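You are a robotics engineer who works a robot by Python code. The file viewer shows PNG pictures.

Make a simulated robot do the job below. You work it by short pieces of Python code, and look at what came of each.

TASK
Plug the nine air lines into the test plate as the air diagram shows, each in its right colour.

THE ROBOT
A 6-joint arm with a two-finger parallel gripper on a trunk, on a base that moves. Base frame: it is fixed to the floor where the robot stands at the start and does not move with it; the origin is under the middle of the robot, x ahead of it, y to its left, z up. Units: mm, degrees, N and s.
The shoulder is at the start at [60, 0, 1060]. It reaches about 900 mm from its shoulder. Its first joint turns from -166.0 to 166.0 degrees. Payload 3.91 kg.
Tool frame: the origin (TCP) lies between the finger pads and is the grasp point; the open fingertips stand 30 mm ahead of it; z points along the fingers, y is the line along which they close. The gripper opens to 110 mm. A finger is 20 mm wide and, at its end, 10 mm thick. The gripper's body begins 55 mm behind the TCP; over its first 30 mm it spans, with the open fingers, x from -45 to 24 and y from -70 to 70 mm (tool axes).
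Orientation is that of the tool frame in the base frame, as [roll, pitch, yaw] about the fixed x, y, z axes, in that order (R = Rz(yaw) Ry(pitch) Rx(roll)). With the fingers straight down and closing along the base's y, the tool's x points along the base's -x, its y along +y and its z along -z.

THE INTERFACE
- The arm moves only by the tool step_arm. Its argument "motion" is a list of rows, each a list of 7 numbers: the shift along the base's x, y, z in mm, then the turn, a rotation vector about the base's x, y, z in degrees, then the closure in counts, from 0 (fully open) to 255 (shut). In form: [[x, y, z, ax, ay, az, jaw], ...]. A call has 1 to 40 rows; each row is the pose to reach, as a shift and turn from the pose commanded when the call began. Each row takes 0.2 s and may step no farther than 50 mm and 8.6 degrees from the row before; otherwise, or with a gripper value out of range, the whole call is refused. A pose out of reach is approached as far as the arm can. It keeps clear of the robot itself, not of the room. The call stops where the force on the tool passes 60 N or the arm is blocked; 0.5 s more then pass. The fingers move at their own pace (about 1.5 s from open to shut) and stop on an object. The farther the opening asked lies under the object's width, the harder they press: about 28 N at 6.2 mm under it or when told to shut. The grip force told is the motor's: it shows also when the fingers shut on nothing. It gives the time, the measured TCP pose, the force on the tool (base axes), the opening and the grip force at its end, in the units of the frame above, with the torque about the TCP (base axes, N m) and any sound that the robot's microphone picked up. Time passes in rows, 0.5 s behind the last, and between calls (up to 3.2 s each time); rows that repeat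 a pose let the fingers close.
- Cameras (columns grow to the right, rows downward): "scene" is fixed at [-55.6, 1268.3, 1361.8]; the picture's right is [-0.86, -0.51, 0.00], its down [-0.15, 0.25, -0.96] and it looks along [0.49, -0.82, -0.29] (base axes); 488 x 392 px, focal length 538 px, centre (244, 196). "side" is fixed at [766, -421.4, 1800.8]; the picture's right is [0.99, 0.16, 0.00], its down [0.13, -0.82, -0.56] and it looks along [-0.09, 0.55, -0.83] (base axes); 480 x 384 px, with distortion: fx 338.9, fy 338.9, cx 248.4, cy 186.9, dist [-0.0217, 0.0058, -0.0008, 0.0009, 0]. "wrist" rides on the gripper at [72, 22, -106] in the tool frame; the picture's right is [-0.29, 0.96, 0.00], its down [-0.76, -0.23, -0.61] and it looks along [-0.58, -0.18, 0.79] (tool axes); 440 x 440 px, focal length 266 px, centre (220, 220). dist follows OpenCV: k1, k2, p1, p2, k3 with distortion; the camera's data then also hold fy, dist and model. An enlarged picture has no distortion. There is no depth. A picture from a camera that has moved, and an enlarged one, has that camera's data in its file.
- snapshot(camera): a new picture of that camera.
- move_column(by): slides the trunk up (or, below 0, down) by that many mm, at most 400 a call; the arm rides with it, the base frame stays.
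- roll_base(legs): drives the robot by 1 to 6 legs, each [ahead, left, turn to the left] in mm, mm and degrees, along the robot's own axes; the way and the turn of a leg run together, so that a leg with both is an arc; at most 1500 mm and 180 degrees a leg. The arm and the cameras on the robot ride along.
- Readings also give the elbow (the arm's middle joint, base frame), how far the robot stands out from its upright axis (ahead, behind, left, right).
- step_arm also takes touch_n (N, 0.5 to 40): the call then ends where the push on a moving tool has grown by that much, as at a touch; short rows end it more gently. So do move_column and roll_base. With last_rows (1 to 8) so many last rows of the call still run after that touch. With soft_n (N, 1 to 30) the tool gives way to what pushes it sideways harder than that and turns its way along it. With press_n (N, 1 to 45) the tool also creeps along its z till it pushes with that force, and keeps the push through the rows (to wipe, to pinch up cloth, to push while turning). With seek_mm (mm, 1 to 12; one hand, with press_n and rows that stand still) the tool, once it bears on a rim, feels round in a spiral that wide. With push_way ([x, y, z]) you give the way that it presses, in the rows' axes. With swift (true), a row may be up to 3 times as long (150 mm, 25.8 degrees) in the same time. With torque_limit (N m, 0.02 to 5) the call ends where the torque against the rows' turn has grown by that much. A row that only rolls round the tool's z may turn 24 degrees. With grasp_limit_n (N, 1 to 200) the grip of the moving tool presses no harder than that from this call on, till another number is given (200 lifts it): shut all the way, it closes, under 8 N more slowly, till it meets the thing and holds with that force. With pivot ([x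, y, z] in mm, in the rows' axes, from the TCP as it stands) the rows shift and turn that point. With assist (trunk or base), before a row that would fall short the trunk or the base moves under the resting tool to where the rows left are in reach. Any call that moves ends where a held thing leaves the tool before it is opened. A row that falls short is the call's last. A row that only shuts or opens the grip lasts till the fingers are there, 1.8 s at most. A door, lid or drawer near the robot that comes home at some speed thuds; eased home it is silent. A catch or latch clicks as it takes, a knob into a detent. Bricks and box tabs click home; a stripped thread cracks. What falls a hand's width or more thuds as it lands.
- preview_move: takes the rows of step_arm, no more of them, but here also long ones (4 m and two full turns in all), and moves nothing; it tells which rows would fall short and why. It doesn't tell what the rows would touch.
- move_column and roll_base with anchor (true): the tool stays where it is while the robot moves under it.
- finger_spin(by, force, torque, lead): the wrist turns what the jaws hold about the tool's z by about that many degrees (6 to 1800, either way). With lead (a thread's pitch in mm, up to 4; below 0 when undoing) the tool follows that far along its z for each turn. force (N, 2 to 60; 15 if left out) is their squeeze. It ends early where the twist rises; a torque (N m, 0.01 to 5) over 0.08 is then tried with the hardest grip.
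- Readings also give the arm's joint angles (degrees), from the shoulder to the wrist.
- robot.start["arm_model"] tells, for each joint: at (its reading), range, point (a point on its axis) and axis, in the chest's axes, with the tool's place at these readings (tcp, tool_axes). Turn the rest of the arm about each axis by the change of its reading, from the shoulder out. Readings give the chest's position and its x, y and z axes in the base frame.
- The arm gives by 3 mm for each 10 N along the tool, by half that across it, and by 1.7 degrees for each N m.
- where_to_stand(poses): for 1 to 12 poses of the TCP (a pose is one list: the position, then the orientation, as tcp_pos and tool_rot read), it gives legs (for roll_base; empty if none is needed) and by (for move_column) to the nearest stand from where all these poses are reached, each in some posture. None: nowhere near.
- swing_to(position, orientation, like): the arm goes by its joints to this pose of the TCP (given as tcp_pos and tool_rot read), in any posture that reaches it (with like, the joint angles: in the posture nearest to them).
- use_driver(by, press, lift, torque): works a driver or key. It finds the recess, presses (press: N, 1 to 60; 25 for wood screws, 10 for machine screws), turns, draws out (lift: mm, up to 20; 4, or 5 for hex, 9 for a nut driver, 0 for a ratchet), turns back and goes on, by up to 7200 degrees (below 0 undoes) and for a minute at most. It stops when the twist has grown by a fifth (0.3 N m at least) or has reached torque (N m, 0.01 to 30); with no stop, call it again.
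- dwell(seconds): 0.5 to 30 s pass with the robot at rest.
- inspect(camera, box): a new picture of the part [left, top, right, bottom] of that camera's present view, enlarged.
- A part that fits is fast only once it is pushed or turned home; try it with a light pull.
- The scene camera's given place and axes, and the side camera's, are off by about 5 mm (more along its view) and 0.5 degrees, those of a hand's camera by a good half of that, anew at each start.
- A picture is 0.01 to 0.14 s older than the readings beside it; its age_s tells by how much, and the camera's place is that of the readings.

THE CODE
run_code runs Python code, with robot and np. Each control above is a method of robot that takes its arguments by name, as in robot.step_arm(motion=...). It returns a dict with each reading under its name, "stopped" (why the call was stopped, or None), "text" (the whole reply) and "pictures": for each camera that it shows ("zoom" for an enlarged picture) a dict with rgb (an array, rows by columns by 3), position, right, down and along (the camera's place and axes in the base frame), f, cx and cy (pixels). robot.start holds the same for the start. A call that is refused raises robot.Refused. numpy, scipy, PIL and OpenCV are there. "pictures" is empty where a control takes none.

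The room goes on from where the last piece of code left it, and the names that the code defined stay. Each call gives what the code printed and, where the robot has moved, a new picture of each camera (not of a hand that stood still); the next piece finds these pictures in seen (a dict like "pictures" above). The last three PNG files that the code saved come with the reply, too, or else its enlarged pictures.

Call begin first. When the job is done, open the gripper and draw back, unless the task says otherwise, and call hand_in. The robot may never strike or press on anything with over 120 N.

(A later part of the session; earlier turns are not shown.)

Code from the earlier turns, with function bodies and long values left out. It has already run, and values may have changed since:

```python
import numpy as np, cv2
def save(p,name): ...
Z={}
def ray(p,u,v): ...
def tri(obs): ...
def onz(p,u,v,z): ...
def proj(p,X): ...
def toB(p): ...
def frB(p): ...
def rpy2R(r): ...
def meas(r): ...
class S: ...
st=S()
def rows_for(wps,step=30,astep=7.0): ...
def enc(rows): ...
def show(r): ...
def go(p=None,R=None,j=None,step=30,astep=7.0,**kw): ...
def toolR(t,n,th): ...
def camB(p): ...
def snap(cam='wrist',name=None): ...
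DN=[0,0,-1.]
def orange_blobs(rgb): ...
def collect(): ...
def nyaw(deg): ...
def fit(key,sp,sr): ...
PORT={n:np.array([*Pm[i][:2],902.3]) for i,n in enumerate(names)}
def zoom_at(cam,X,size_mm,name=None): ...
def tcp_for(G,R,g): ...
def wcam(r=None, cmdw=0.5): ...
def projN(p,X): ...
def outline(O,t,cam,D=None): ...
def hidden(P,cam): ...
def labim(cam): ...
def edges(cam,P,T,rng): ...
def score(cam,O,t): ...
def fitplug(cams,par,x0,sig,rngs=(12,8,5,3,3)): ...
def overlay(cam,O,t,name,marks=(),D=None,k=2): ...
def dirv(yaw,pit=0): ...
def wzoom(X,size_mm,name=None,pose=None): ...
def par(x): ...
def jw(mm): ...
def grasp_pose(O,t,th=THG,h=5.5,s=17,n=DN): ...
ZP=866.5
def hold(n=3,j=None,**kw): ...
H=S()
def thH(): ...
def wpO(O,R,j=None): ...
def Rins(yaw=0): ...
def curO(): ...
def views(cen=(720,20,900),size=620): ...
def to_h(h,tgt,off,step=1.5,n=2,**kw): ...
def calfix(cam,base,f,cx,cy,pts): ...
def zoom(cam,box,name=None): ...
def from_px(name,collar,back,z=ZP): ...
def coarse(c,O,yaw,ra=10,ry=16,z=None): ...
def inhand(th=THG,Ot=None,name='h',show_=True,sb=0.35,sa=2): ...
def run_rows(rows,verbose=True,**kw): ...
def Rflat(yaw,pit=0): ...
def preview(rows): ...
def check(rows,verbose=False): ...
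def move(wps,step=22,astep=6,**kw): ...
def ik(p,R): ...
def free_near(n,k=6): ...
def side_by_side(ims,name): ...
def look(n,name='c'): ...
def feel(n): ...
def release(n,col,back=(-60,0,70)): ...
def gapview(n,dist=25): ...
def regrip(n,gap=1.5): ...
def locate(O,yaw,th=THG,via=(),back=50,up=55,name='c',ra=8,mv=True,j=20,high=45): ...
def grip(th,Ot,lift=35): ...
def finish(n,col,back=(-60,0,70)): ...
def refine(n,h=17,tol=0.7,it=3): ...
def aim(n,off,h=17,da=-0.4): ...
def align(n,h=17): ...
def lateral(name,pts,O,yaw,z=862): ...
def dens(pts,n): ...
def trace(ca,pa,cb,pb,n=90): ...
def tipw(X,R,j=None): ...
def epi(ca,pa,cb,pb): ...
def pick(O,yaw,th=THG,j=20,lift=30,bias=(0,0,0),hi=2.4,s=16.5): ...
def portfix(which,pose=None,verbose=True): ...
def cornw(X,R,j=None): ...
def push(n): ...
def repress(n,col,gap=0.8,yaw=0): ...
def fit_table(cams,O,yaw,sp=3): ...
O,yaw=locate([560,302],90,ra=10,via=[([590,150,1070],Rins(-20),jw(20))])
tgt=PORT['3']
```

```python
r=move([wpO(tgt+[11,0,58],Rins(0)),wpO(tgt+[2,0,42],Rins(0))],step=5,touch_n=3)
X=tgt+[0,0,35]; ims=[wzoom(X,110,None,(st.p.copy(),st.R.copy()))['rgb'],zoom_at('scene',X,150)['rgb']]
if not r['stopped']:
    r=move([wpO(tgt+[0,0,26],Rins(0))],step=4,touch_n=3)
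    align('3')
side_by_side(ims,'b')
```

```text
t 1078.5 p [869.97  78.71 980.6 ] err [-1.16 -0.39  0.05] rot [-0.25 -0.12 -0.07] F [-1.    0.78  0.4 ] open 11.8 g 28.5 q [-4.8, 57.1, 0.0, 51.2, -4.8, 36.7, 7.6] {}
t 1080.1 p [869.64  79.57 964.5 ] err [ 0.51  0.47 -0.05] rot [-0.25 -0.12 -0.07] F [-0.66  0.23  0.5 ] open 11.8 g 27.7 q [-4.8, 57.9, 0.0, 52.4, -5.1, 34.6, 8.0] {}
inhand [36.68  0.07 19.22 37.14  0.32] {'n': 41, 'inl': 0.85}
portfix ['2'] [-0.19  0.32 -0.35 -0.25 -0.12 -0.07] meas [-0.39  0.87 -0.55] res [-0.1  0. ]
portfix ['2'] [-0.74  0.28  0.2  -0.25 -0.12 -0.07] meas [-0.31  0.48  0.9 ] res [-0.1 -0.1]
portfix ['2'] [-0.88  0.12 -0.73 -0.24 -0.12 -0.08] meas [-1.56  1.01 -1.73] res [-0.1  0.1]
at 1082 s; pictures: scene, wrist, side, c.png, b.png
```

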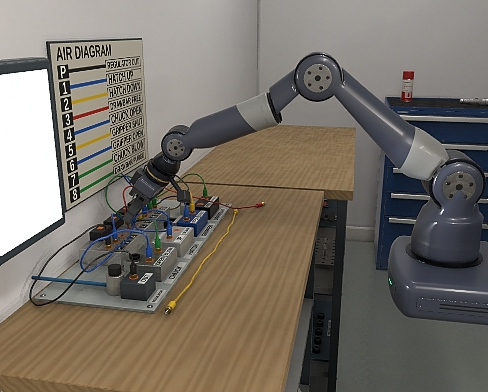

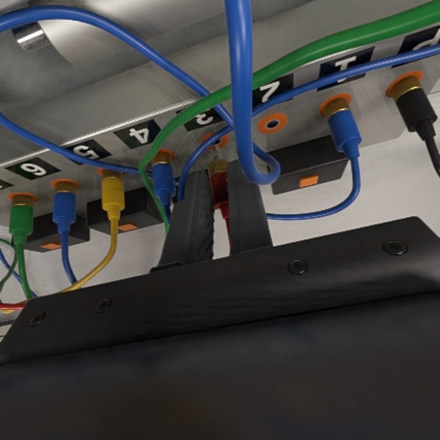

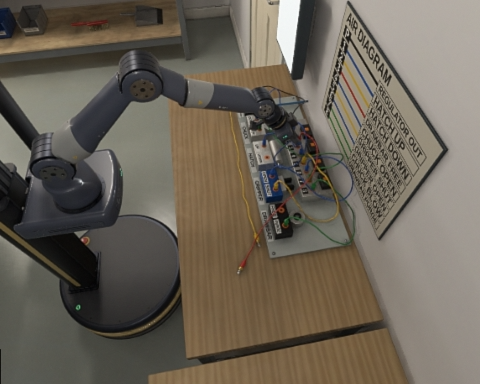

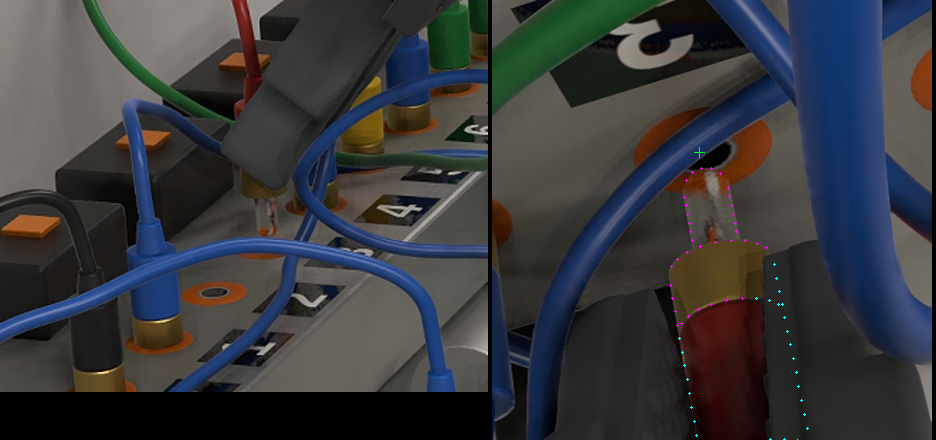

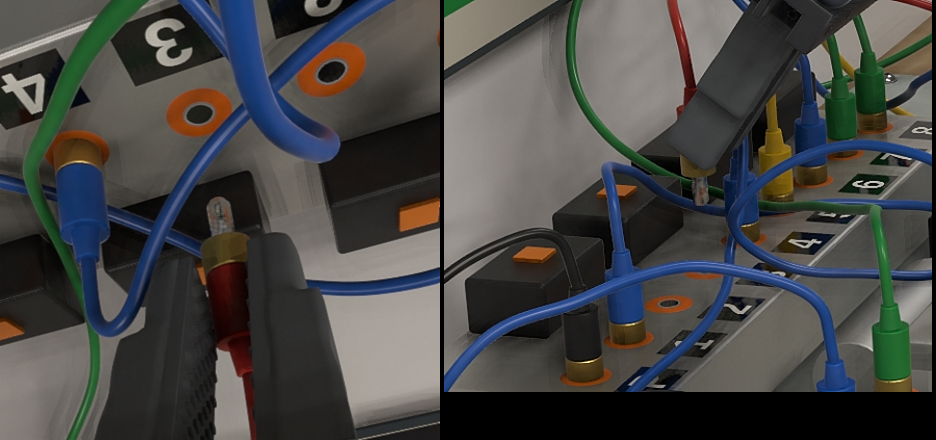

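```python
a=zoom_at('scene',tgt+[0,0,20],110); c=wzoom(tgt+[0,0,10],55,None,(st.p+H.off,st.R.copy()))
print('scene port px',proj(a,tgt),proj(a,PORT['2']))
a2=dict(a); dd=np.array([213,294])-proj(a,PORT['2']); a2['cx']+=dd[0]; a2['cy']+=dd[1]
Q=epi(c,[(53,420),(58,330),(85,260),(135,195),(205,135),(285,85)],a2,[(330,150),(318,185),(303,220),(291,260),(286,295),(268,330),(235,355),(180,388)])
print((Q-tgt).round(1))
```

```text
scene port px [269.15 251.73] [216.81 297.22]
[[-13.3 -18.3  24.7]
 [-13.3 -16.4  21.8]
 [-12.3 -14.5  17.9]
 [-11.3 -12.   14.3]
 [-10.2  -9.2  10.9]
 [-10.1  -6.    8.7]
 [-10.1  -2.5   6.6]
 [-10.5   1.1   5.2]
 [-11.3   4.9   4.3]
 [-12.5   8.7   4. ]
 [-13.6  12.4   3.8]]
at 1082 s; pictures: 1177_zoom.png, 1178_zoom.png
```

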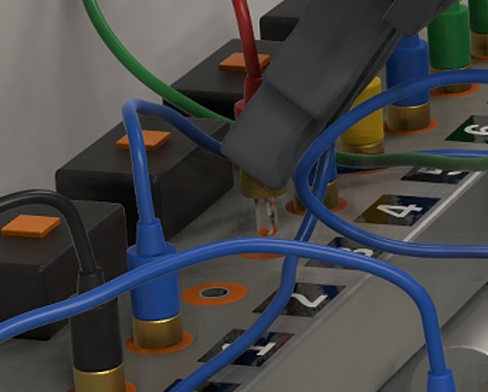

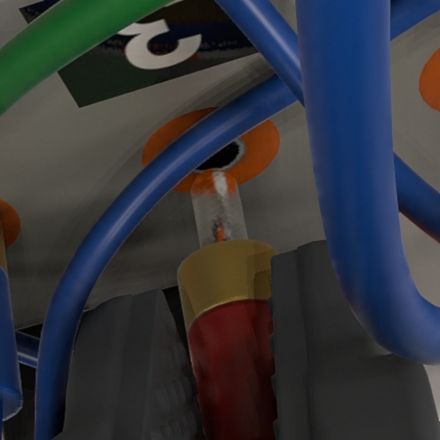

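```python
p0=st.p.copy()
go(p0+[0,0,-1.3],verbose=False)
go(p0+[-14,0,-1.3],step=2,touch_n=2.5)
hold(3,verbose=False)
go(p0+[0,0,-0.8],step=2,touch_n=2.5)
a=zoom_at('scene',tgt+[0,0,20],110); c=wzoom(tgt+[0,0,10],55,None,(st.p+H.off,st.R.copy())); side_by_side([a['rgb'],overlay(c,curO()+H.off,st.R@H.t,None,marks=[tgt],k=1)],'c')
```

```text
t 1084.3 p [854.98  78.29 953.7 ] err [-0.89 -0.61 -1.25] rot [-0.25 -0.12  0.03] F [0.76 0.05 0.4 ] open 11.8 g 27.6 q [-4.8, 56.6, 0.0, 57.0, -5.6, 31.4, 8.5] {}
   >> ['mean force: [0.38, 0.21, 0.54]']
t 1086.9 p [868.98  78.   955.3 ] err [-0.88 -0.9  -0.15] rot [-0.25 -0.12 -0.07] F [ 0.27  0.75 -0.1 ] open 11.8 g 27.9 q [-4.7, 58.7, 0.0, 52.6, -5.1, 33.7, 7.9] {}
at 1087 s; pictures: scene, wrist, side, c.png
```

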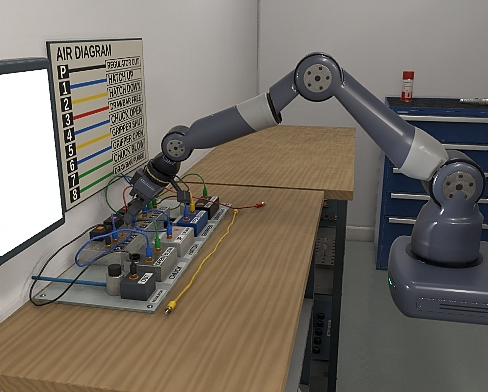

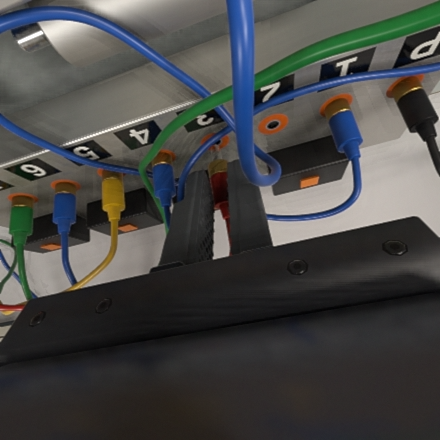

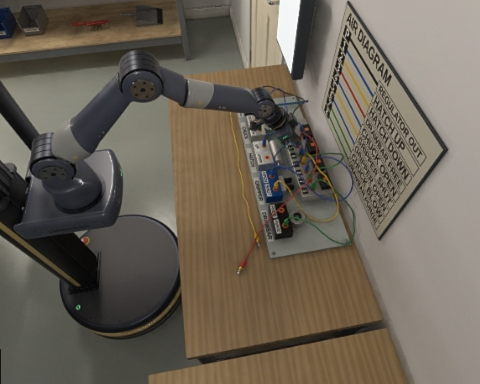

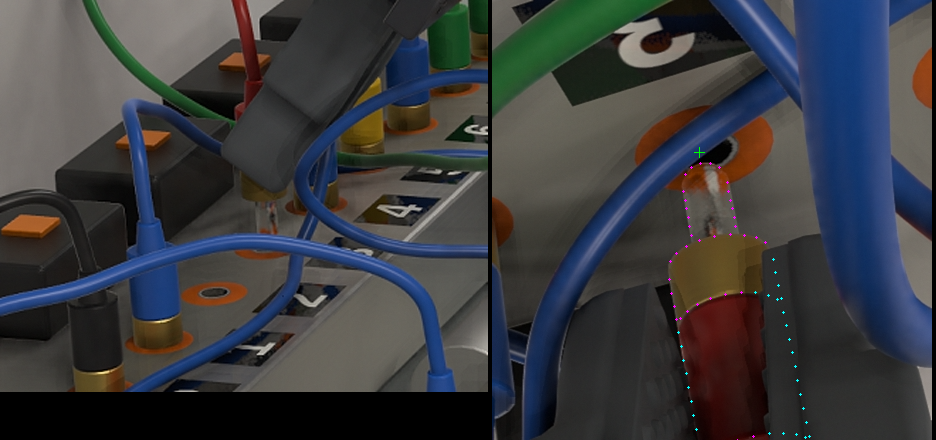

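```python
go(st.p+[0.3,0.7,0],verbose=False)
h=feel('3'); r=to_h(2,tgt,H.off); look('3','c')
```

```text
STOP: stopped in row 8: the force on the tool changed by as much as was asked; the commanded pose now lies on the row's line, as far along as the tool got
felt at h 12.4 F [ 0.61 -1.28  0.2 ]
   >> ['mean force: [-0.91, -1.38, 8.19]']
  cmd h 2.0 meas h 6.4 F [-1.3  -0.39  8.  ] open 11.8
at 1092 s; pictures: scene, wrist, side, c.png
```

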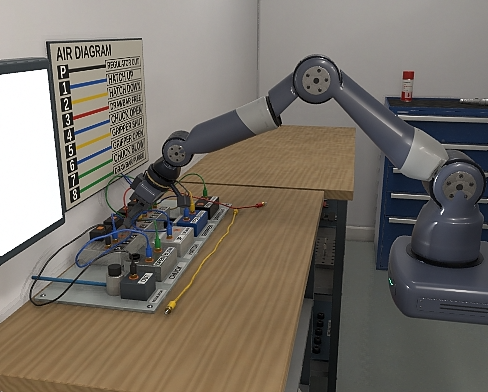

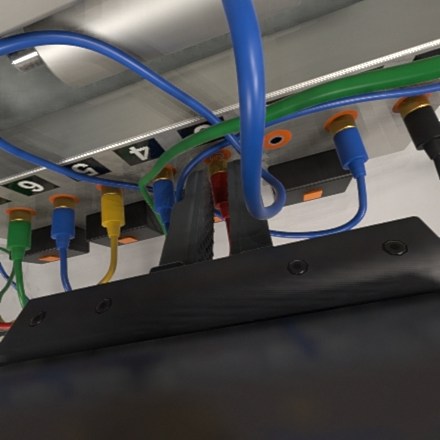

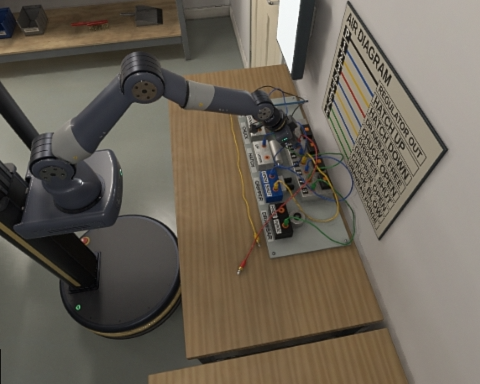

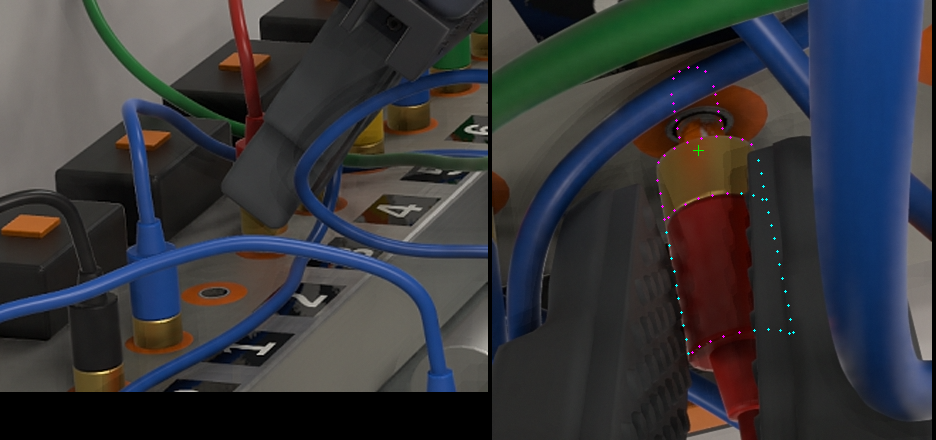

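```python
if push('3'):
    release('3','red',back=(-55,0,80))
    X=PORT['3']+[0,0,12]; side_by_side([zoom_at('scene',X,70)['rgb'],wzoom(X,110,None,(st.p.copy(),st.R.copy()))['rgb']],'d')
    go([660,30,1090],verbose=False,touch_n=4)
zoom_at('side',(720,-100,900),600,'a'); zoom_at('scene',(860,70,940),220,'b')
```

```text
>> ['mean force: [-0.67, -1.22, 6.92]']
  cmd h 3.0 meas h 6.3 F [-1.48 -1.17  6.5 ] open 11.8
   >> ['mean force: [-1.64, -1.69, 14.13]', 'heard: snap']
  cmd h -7.0 meas h 0.7 F [-3.29 -1.49 13.7 ] open 11.8
   >> ['mean force: [-2.32, -2.39, 18.27]']
  cmd h -10.0 meas h 0.6 F [-3.37 -1.14 19.  ] open 11.8
   >> ['mean force: [-0.34, -0.85, 3.16]']
  cmd h -0.5 meas h 0.7 F [ 0.5  -0.39  2.9 ] open 11.8
   >> ['mean force: [1.48, -2.41, -0.06]']
  cmd h 1.2 meas h 0.7 F [ 0.47 -3.46 -0.4 ] open 11.8
   >> ['mean force: [0.67, -0.98, -2.38]']
  cmd h 2.7 meas h 1.2 F [ 0.13 -1.43 -2.7 ] open 11.8
   >> ['mean force: [-1.24, -2.0, 16.23]']
  cmd h -10.0 meas h 1.0 F [-1.54 -1.36 15.6 ] open 11.8
   >> ['mean force: [-1.85, -0.88, 3.72]']
  cmd h -2.0 meas h 0.6 F [-1.86  0.45  4.2 ] open 11.8
SEATED 3
   >> ['mean force: [-0.23, 0.05, 0.71]']
t 1112.2 p [ 800.63   79.72 1043.2 ] err [-0.16  0.11  0.5 ] rot [ 0.   -0.22  0.  ] F [-0.04 -0.41 -0.5 ] open 19.4 g 0.0 q [-5.2, 42.2, 0.0, 67.1, -5.0, 35.8, 8.3] {}
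at 1119 s; pictures: scene, wrist, side, d.png, a.png, b.png
```

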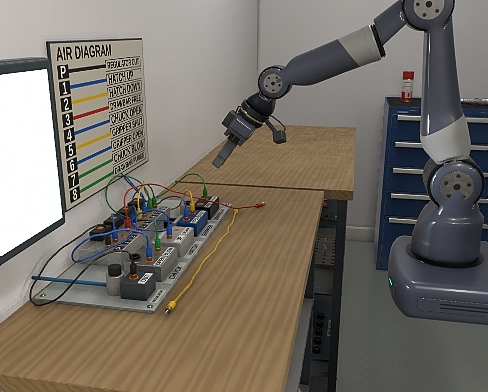

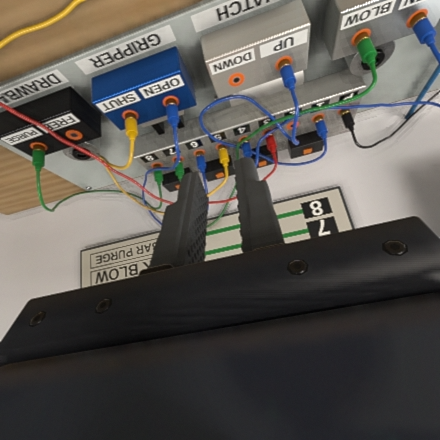

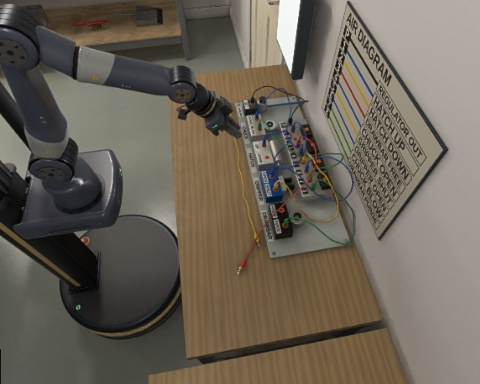

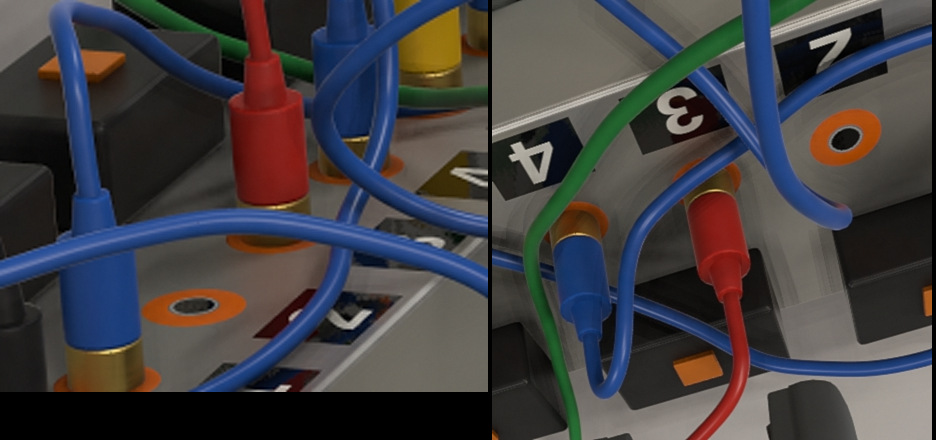

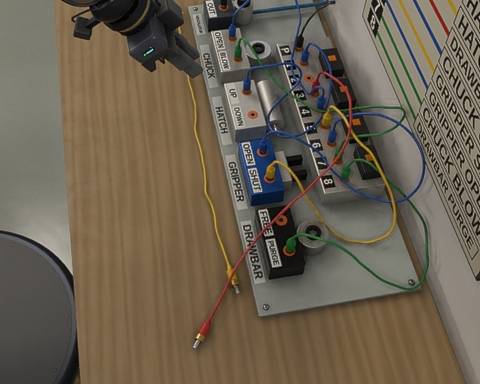

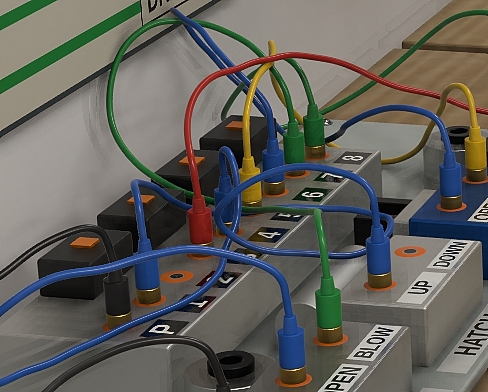

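```python
print('block corners',[onz(Z['a'],*uv,902.3).round() for uv in [(257,212),(269,258),(304,253),(237,141)]])
def clearance(p,R):
    pts=[]
    for lo,hi in [((-24,-56,-100),(24,56,-55)),((-45,-17,-96),(-24,17,-58)),((-36,-36,-170),(36,36,-100)),((-45,-45,-250),(45,45,-170))]:
        g=np.stack(np.meshgrid(*[np.linspace(a,b,9) for a,b in zip(lo,hi)]),-1).reshape(-1,3); pts.append(g)
    P=p+np.concatenate(pts)@R.T; out=[]
    for lo,hi in [((735,-238,860),(800,345,903)),((767,-216,860),(783,326,940))]:
        out.append(np.linalg.norm(np.maximum(0,np.maximum(np.array(lo)-P,P-np.array(hi))),axis=1).min().round(1))
    return out
O,yaw=from_px('a',(199,339),(207,325)); print(O,yaw)
for th in (35,40,45): print(th,clearance(*grasp_pose(O,dirv(yaw),th)[:2]))
```

```text
block corners [array([ 741., -136.,  902.]), array([ 742., -216.,  902.]), array([ 795., -216.,  902.]), array([737.,   3., 902.])]
[ 622.42 -306.32  866.5 ] -128.36860901321242
35 [np.float64(11.3), np.float64(5.8)]
40 [np.float64(19.2), np.float64(18.1)]
45 [np.float64(27.2), np.float64(28.9)]
at 1119 s; pictures: none, as the robot has not moved
```

```python
th=39
p,R,_,_=grasp_pose(O,dirv(yaw),th); print(clearance(p-dirv(yaw)*35+[0,0,55],R))
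O,yaw=locate(O,yaw,th=th,ra=8,via=[([630,-180,1080],Rins(20),jw(20))],high=40,back=35)
print(clearance(*grasp_pose(O,dirv(yaw),th)[:2]))
tgt=PORT['FREE']
if pick(O,yaw,th=th):
    ims=[]
    for w in [[wpO([630,-295,950],st.R),wpO([670,-270,1060],Rins(15)),wpO([790,-260,1080],Rins(-10))],[wpO([780,-165,1030],Rins(0))],[wpO(tgt+[0,0,60],Rins(0)),wpO(tgt+[0,0,26],Rins(0))]]:
        r=move(w,step=12,astep=4); ims.append(zoom_at('scene',(830,-80,980),340)['rgb'])
        if r['stopped']: break
    side_by_side(ims,'a'); zoom_at('side',(850,-50,920),440,'b')
```

```text
[np.float64(42.6), np.float64(35.8)]
t 1124.0 p [ 666.23 -254.59  941.5 ] err [ 0.96 -2.39 -1.15] rot [-0.08  0.38  0.06] F [-0.31  0.32  0.2 ] open 19.4 g 0.1 q [14.6, 68.5, 0.0, 42.8, -45.7, 93.7, -58.9] {}
plug [ 621.83 -305.78  866.22] -127.1 {'n': 56, 'inl': 0.8}
[np.float64(19.6), np.float64(17.9)]
refit [ 622.86 -305.97  866.74] -127.0 {'n': 57, 'inl': 0.79}
STOP: stopped in row 12: the force on the tool changed by as much as was asked; the commanded pose now lies on the row's line, as far along as the tool got
touch at -0.3 -0.3
   >> ['mean force: [-1.32, 0.18, 2.92]']
open 11.3 F [-0.61  0.96  1.9 ]
inhand [34.63  0.14 20.48 38.83 -0.06] {'n': 39, 'inl': 0.9}
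t 1143.1 p [ 769.91 -256.3  1114.6 ] err [-0.01  0.29 -0.09] rot [-0.23  0.07  0.21] F [-0.05  0.76  0.  ] open 11.6 g 28.2 q [28.5, 42.7, 0.0, 54.7, 16.0, 46.4, -26.2] {}
t 1145.3 p [ 758.76 -164.94 1065.1 ] err [-0.86  0.19  0.41] rot [-0.23 -0.17  0.11] F [-0.6   0.11  0.5 ] open 11.6 g 28.0 q [22.3, 38.7, 0.0, 70.3, 23.5, 36.4, -37.3] {}
t 1147.7 p [ 754.16 -157.26  962.5 ] err [-0.88 -0.66 -0.49] rot [-0.23 -0.17  0.11] F [ 1.05  0.27 -0.6 ] open 11.6 g 28.6 q [21.6, 46.3, 0.0, 77.3, 35.4, 23.3, -50.4] {}
at 1148 s; pictures: scene, wrist, side, h.png, a.png, b.png
```

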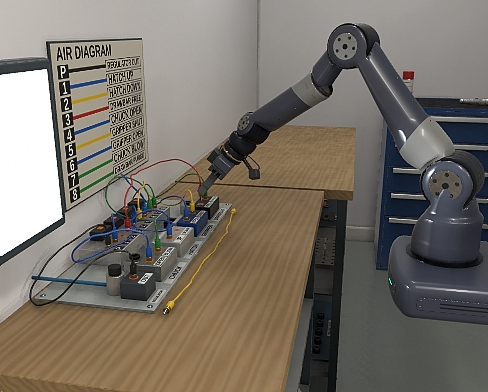

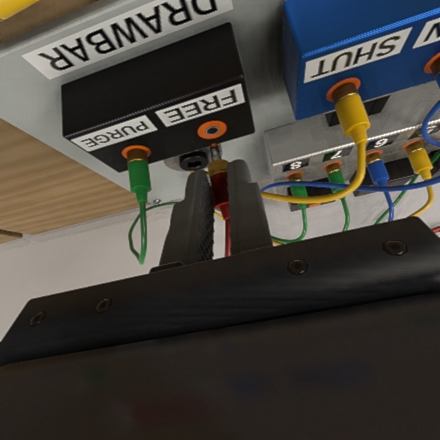

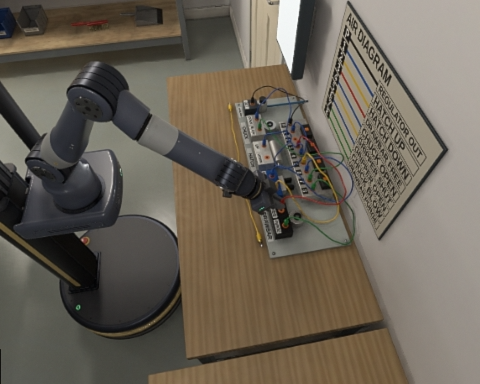

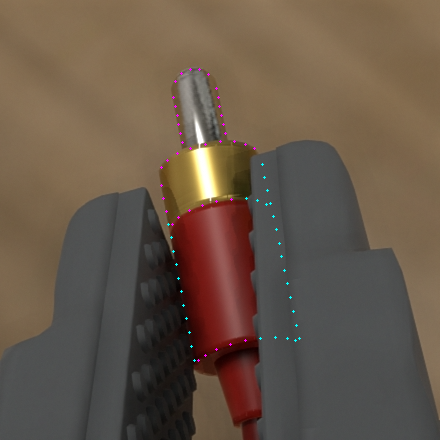

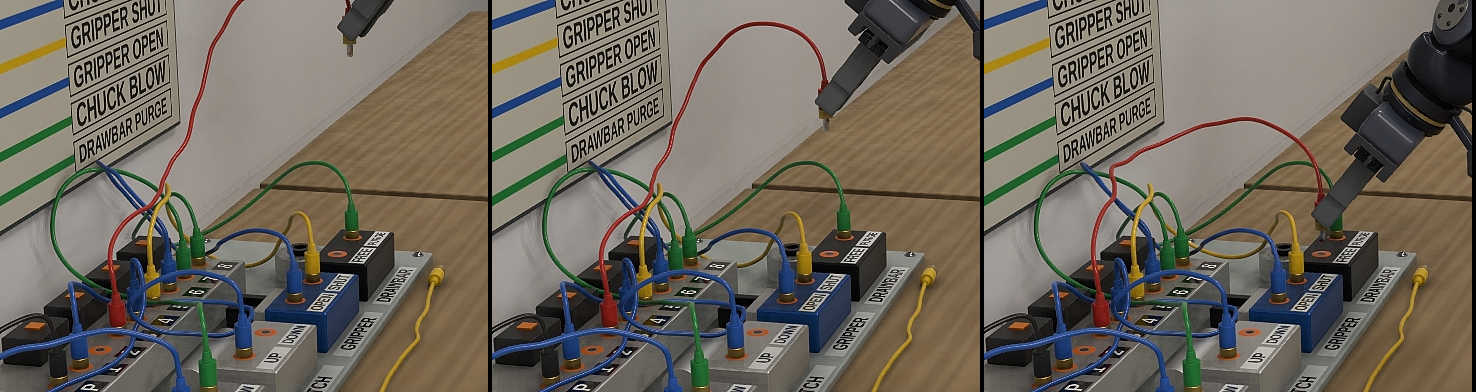

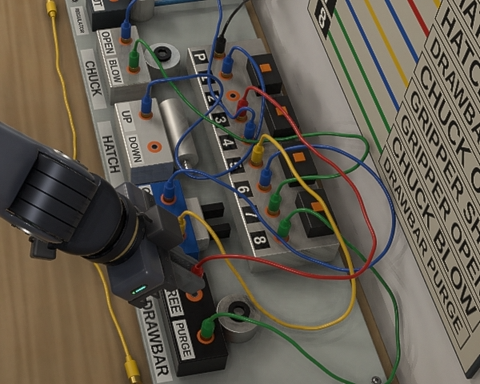

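```python
align('FREE'); finish('FREE','red')
go([600,-60,1090],verbose=False,touch_n=5)
zoom_at('side',(710,330,880),260,'a'); zoom_at('side',(710,-200,880),260,'b')
```

```text
inhand [35.05 -0.   20.69 40.49 -0.14] {'n': 40, 'inl': 0.9}
portfix ['FREE'] [-1.86 -0.31 -1.1  -0.23 -0.17  0.11] meas [-1.78 -0.26 -0.99] res [-0. -0.]
portfix ['FREE'] [-2.89  0.01 -0.83 -0.31 -0.07  0.05] meas [-3.06  1.32 -1.32] res [-0.1  0.1]
portfix [] [-2.09  0.31 -0.98 -0.23  0.03  0.11] meas [-2.09  0.31 -0.98] res []
STOP: stopped in row 13: the force on the tool changed by as much as was asked; the commanded pose now lies on the row's line, as far along as the tool got
felt at h 8.9 F [ 0.06 -0.13 -1.5 ]
   >> ['mean force: [-1.04, 1.03, 4.88]']
  cmd h 3.0 meas h 7.3 F [-0.13  1.74  4.2 ] open 11.6
   >> ['mean force: [-1.67, 1.91, 11.77]', 'heard: snap']
  cmd h -7.0 meas h 1.2 F [-1.24  1.6  11.3 ] open 11.6
   >> ['mean force: [-3.13, 2.3, 19.49]']
  cmd h -10.0 meas h 1.1 F [-2.35  2.64 19.4 ] open 11.6
   >> ['mean force: [-0.18, 1.3, 1.39]']
  cmd h -0.5 meas h 1.3 F [0.7  1.98 1.5 ] open 11.6
   >> ['mean force: [-0.95, 2.01, -2.63]']
  cmd h 1.2 meas h 0.1 F [ 0.56  3.09 -2.8 ] open 11.6
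   >> ['mean force: [-2.9, 1.71, 17.22]']
  cmd h -10.0 meas h 1.0 F [-2.8   2.27 16.8 ] open 11.6
   >> ['mean force: [-2.56, 0.32, 2.85]']
  cmd h -2.0 meas h 1.1 F [-2.03  1.14  2.9 ] open 11.6
SEATED FREE
   >> ['mean force: [-0.5, 0.04, 0.71]']
t 1172.9 p [ 681.6  -159.05 1031.5 ] err [ 0.34 -2.6   0.64] rot [-0.16 -0.07  0.07] F [-0.55 -0.65 -0.5 ] open 20.0 g 0.1 q [25.5, 31.4, 0.0, 88.8, 35.0, 28.1, -52.2] {}
at 1179 s; pictures: scene, wrist, side, d.png, a.png, b.png
```

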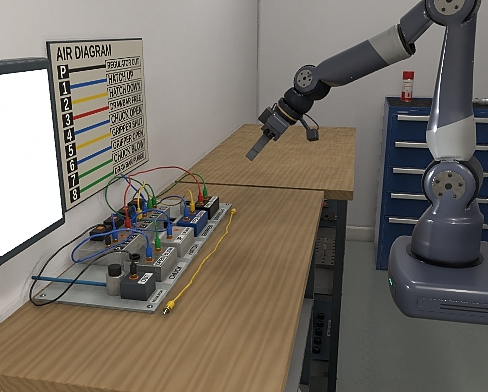

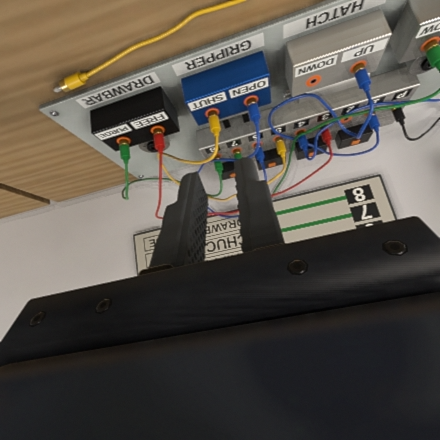

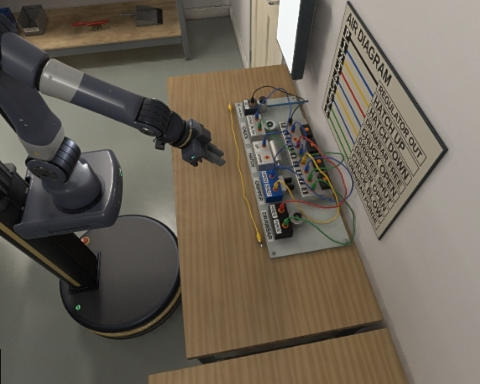

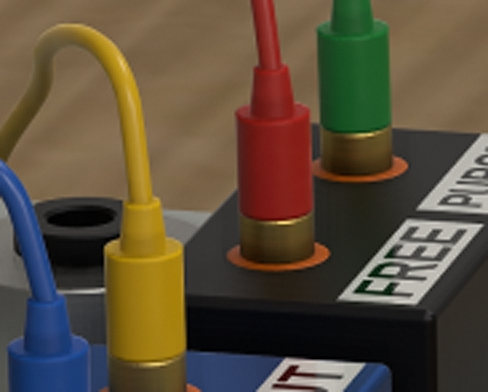

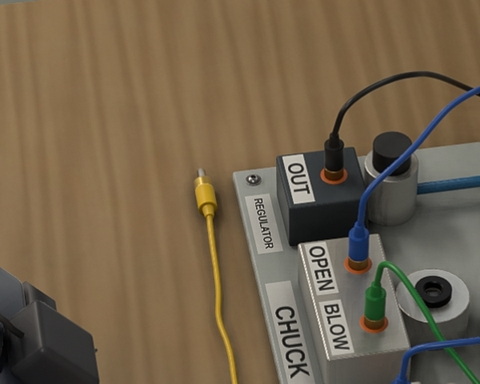

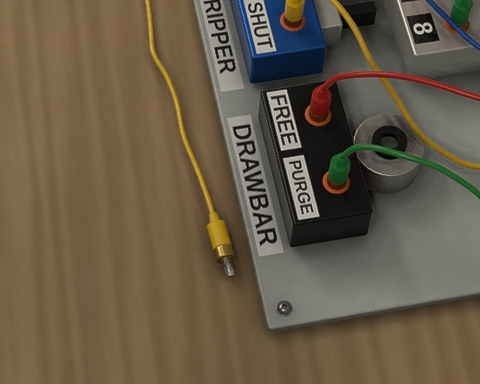

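```python
print('edge',[onz(Z['b'],*uv,866).round(1) for uv in [(230,170),(268,327)]],[onz(Z['a'],*uv,866).round(1) for uv in [(234,173),(272,380)]])
OR,yR=from_px('b',(226,257),(215,220)); OL,yL=from_px('a',(202,178),(207,208)); print(OR,yR,OL,yL)
for th in (35,40,45,50,55): print(th,clearance(*grasp_pose(OR,dirv(yR),th)[:2]),clearance(*grasp_pose(OL,dirv(yL),th)[:2]))
```

```text
edge [array([ 711.8, -168.9,  866. ]), array([ 713.6, -286.4,  866. ])] [array([712.9, 372.4, 866. ]), array([707.5, 179.1, 866. ])]
[ 696.23 -233.14  866.5 ] -85.84929008817119 [690.21 370.72 866.5 ] 88.2668591356511
35 [np.float64(0.0), np.float64(19.8)] [np.float64(0.0), np.float64(22.8)]
40 [np.float64(1.9), np.float64(19.3)] [np.float64(1.9), np.float64(22.7)]
45 [np.float64(8.2), np.float64(19.1)] [np.float64(8.2), np.float64(22.6)]
50 [np.float64(14.1), np.float64(18.9)] [np.float64(14.1), np.float64(22.5)]
55 [np.float64(19.6), np.float64(18.7)] [np.float64(19.6), np.float64(22.4)]
at 1179 s; pictures: none, as the robot has not moved
```

```python
O,yaw=locate(OR,yR,th=55,ra=6,via=[([640,-120,1070],Rins(20),jw(20))],high=40,back=25,up=50)
c=wzoom(O-dirv(yaw)*35,110,'w',(st.p.copy(),st.R.copy()))
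_=overlay(c,O,dirv(yaw),'w',marks=[O-dirv(yaw)*s for s in (40,50,60)]+[[712,b,866] for b in (-220,-200,-180,-160)])
```

```text
t 1184.6 p [ 690.23 -181.73  940.1 ] err [-2.31  0.53 -1.21] rot [0.09 0.17 0.23] F [-0.47  0.17 -0.5 ] open 20.0 g 0.1 q [10.2, 51.4, 0.0, 70.4, -41.8, 56.4, -81.4] {}
plug [ 698.55 -234.59  866.82] -86.0 {'n': 71, 'inl': 0.75}
at 1185 s; pictures: scene, wrist, side, c.png, w.png
```

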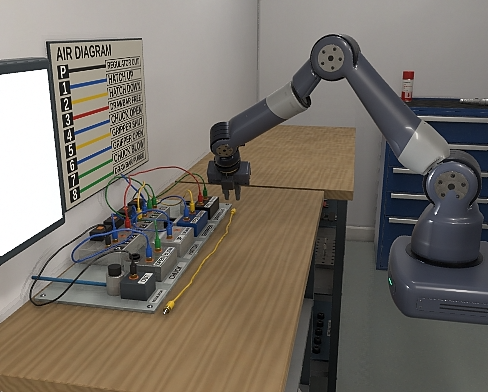

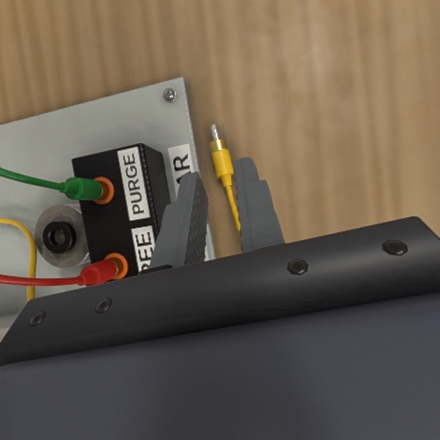

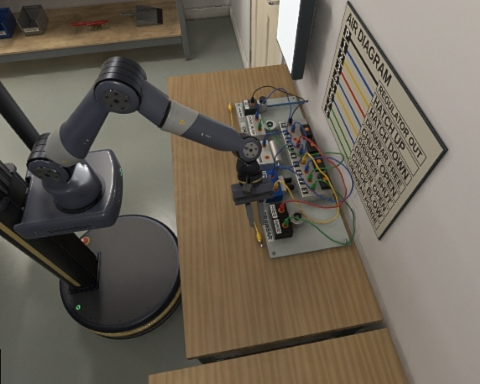

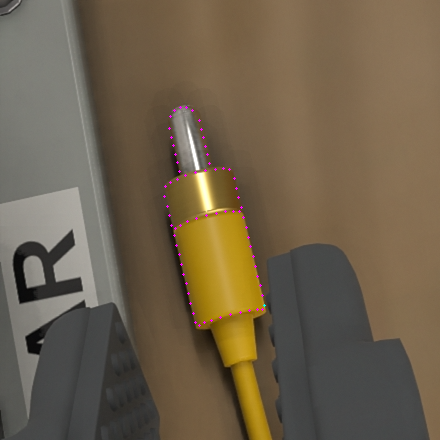

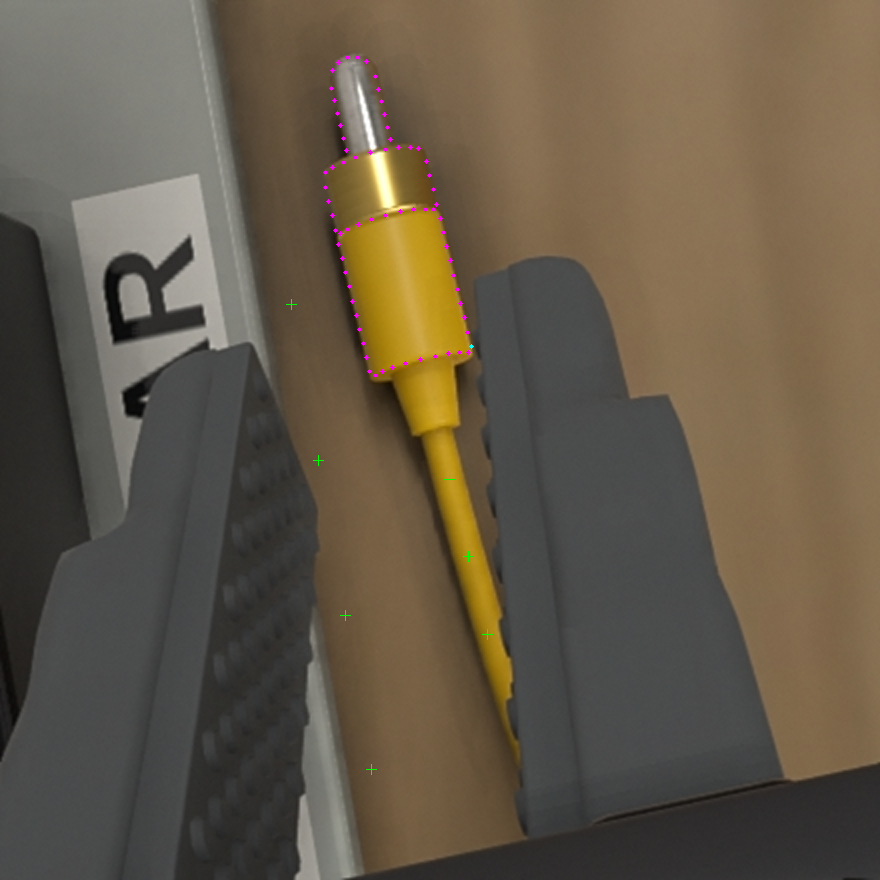

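```python
R=toolR(dirv(yaw),DN,55); K=O-dirv(yaw)*49; K[2]=860
print(clearance(cornw(K,R)[0],R))
r=move([cornw(K+[0,0,35],R,jw(12)),cornw(K+[0,0,12],R,jw(12))],step=12,touch_n=4)
r=move([cornw(K+[0,0,-3],R)],step=0.8,touch_n=1.5)
zt=(st.p+st.R@np.array([-10,0,30.]))[2]; print('corner z',zt)
if zt<862.5:
    go(st.p+[0,0,0.8],verbose=False); hold(4,jw(5))
    R2=toolR(dirv(-100),DN,55)
    r=move([cornw([585,-172,zt+1.0],R2)],step=4,astep=2,touch_n=5)
    hold(3,jw(14),verbose=False); go(st.p+[0,0,60],step=15,verbose=False)
    go([560,0,1060],toolR(DN,nyaw(20),15),jw(20),verbose=False)
zoom_at('side',(640,50,880),760,'a')
```

```text
[np.float64(18.6), np.float64(18.3)]
t 1186.6 p [ 693.11 -176.59  902.2 ] err [-1.4   0.12 -0.11] rot [0.08 0.25 0.43] F [-1.51  0.53  0.  ] open 11.7 g 0.0 q [9.6, 55.3, 0.0, 70.5, -43.6, 53.8, -77.7] {}
STOP: stopped in row 18: the force on the tool changed by as much as was asked; the commanded pose now lies on the row's line, as far along as the tool got
t 1190.7 p [ 693.41 -177.55  890.2 ] err [-1.1  -0.83  0.  ] rot [0.08 0.25 0.43] F [ 0.44  0.06 -0.4 ] open 11.7 g 0.1 q [9.7, 56.6, 0.0, 70.5, -44.3, 52.9, -76.7] {}
corner z 859.8896743078199
t 1192.5 p [ 693.42 -176.92  892.3 ] err [-1.09 -0.2   1.3 ] rot [ 0.08  0.33 -0.03] F [-0.47  0.17 -0.4 ] open 5.4 g 0.0 q [9.7, 56.6, 0.0, 70.2, -44.1, 53.3, -76.7] {}
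   >> ['mean force: [0.07, 0.07, 0.11]']
t 1198.6 p [ 586.04 -161.7   892.3 ] err [-0.53  1.42  1.1 ] rot [-0.17  0.2   0.28] F [-0.56  0.52  0.  ] open 5.4 g 0.1 q [9.7, 48.1, 0.0, 89.0, -46.0, 53.3, -58.4] {}
   >> ['mean force: [0.32, 0.08, 0.14]']
at 1204 s; pictures: scene, wrist, side, a.png
```

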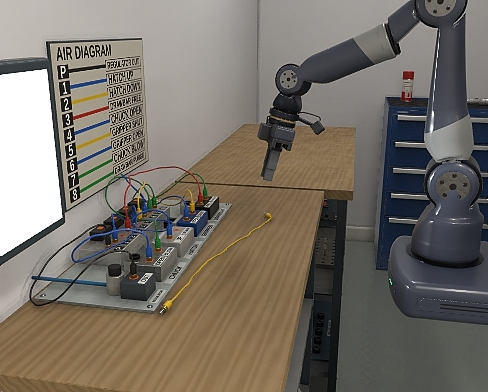

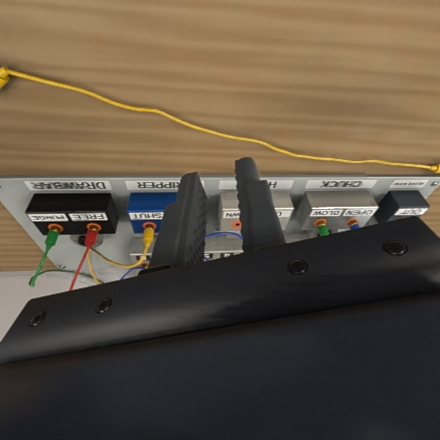

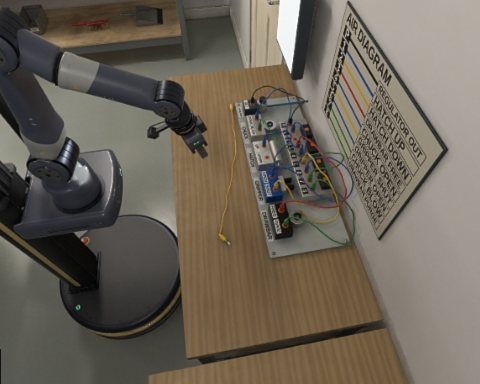

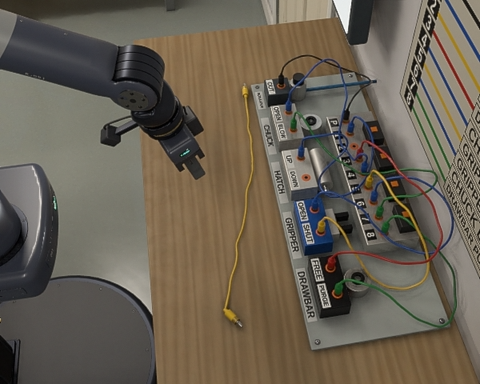

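```python
a=zoom_at('side',(710,330,880),200,'a')
OL,yL=np.array([702,368,ZP]),82
O,yaw=locate(OL,yL,th=55,ra=10,via=[([620,200,1070],Rins(-10),jw(20))],high=40,back=25,up=50)
c=wzoom(O-dirv(yaw)*35,110,'w',(st.p.copy(),st.R.copy()))
_=overlay(c,O,dirv(yaw),'w',marks=[O-dirv(yaw)*s for s in (40,50,60,70)]+[[712,b,866] for b in (360,340,320,300)])
```

```text
t 1210.2 p [694.5  318.65 941.8 ] err [-0.4   1.17  0.49] rot [-0.2   0.03  0.3 ] F [ 0.55  0.65 -0.4 ] open 20.3 g 0.0 q [-18.0, 53.1, 0.0, 66.5, 41.0, 51.6, 92.0] {}
plug [698.01 366.31 866.3 ] 85.1 {'n': 69, 'inl': 0.96}
at 1210 s; pictures: scene, wrist, side, a.png, c.png, w.png
```

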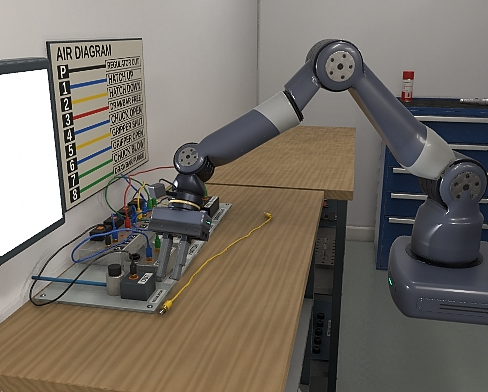

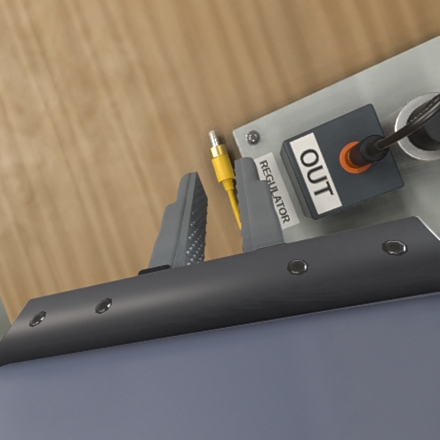

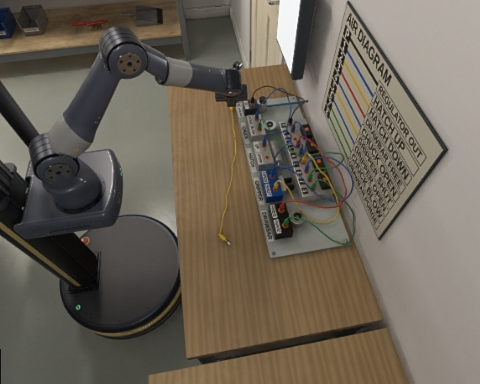

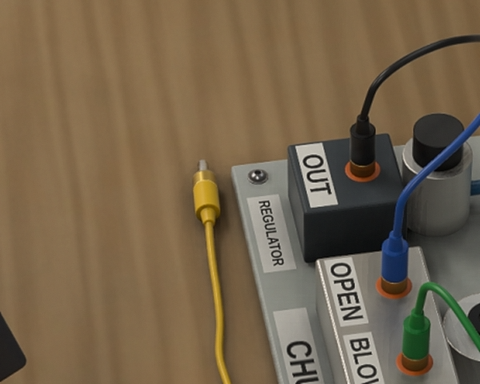

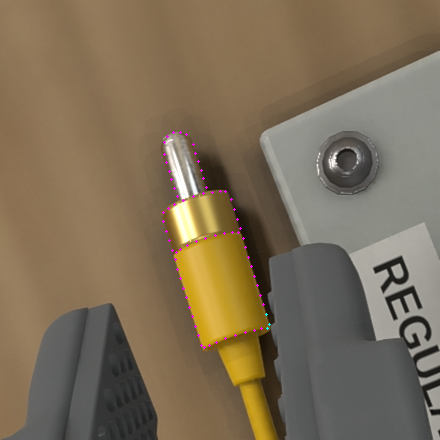

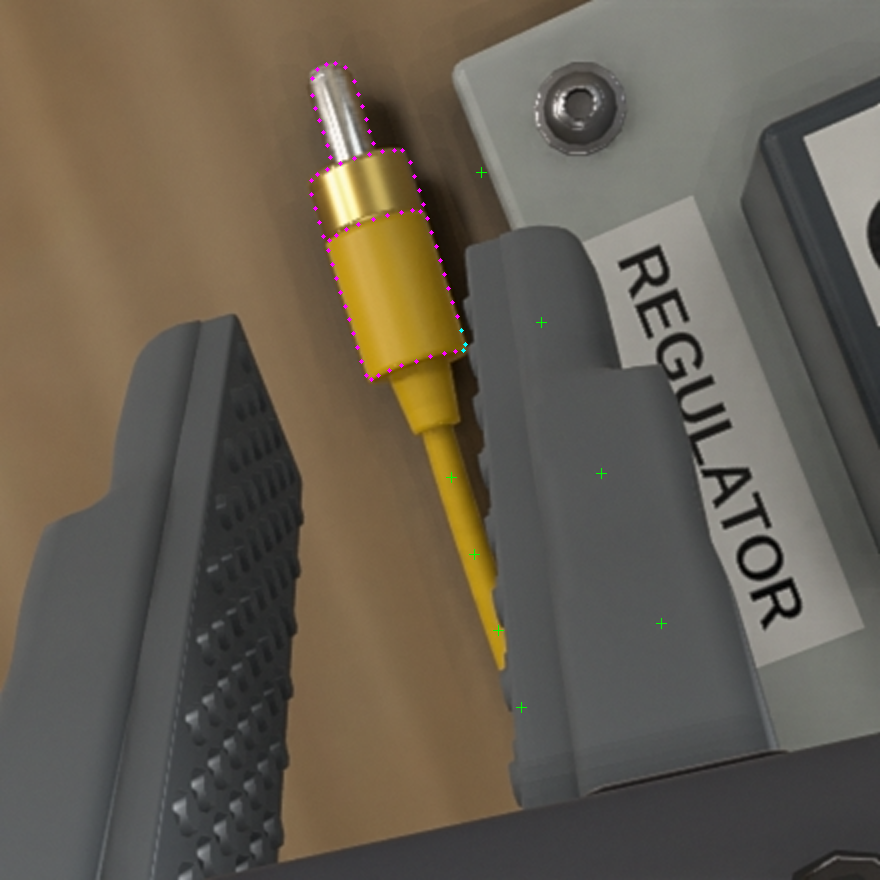

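```python
R=toolR(dirv(yaw),DN,55); K=O-dirv(yaw)*50; K[2]=860; K[0]-=0.7
print(clearance(cornw(K,R)[0],R))
r=move([cornw(K+[0,0,35],R,jw(11)),cornw(K+[0,0,12],R,jw(11))],step=12,touch_n=4)
r=move([cornw(K+[0,0,-3],R)],step=0.8,touch_n=1.5)
zt=(st.p+st.R@np.array([-10,0,30.]))[2]; print('corner z',zt)
if zt<862.5:
    go(st.p+[0,0,0.8],verbose=False); hold(4,jw(5))
    R2=toolR(dirv(92),DN,55)
    r=move([cornw([632,K[1]+4,zt+1.0],R2)],step=3,astep=2,touch_n=5)
    hold(3,jw(14),verbose=False); go(st.p+[0,0,60],step=15,verbose=False)
    go(st.p+[-10,-110,30],None,jw(20),verbose=False)
zoom_at('side',(640,50,880),760,'a'); zoom_at('scene',(640,340,870),160,'b')
```

```text
[np.float64(18.6), np.float64(20.8)]
t 1212.4 p [690.46 307.24 902.7 ] err [-1.86 -0.26  0.39] rot [ 0.1  -0.01  0.15] F [ 0.47 -0.17 -0.8 ] open 11.4 g 0.0 q [-16.9, 56.8, 0.0, 67.4, 43.8, 50.8, 84.3] {}
STOP: stopped in row 18: the force on the tool changed by as much as was asked; the commanded pose now lies on the row's line, as far along as the tool got
t 1216.5 p [690.52 306.8  890.8 ] err [-1.8  -0.71  0.  ] rot [ 0.1  -0.01  0.15] F [-0.87  0.84  0.3 ] open 11.4 g 0.1 q [-16.8, 58.0, 0.0, 67.5, 44.6, 49.9, 83.0] {}
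corner z 860.4896743078198
t 1217.9 p [690.98 306.31 891.5 ] err [-1.33 -1.19 -0.1 ] rot [0.01 0.08 0.41] F [-0.02  0.54  0.  ] open 4.4 g 0.0 q [-16.7, 57.9, 0.0, 67.4, 44.4, 50.0, 83.3] {}
   >> ['mean force: [0.03, 0.09, 0.17]']
t 1222.5 p [631.3  311.22 891.2 ] err [-1.02 -0.26 -0.6 ] rot [-0.3  -0.01  0.1 ] F [-0.2  -0.57 -0.2 ] open 4.4 g 0.1 q [-18.8, 52.8, 0.0, 78.3, 47.0, 48.3, 74.6] {}
   >> ['mean force: [0.06, -0.16, -0.01]']
at 1226 s; pictures: scene, wrist, side, a.png, b.png
```

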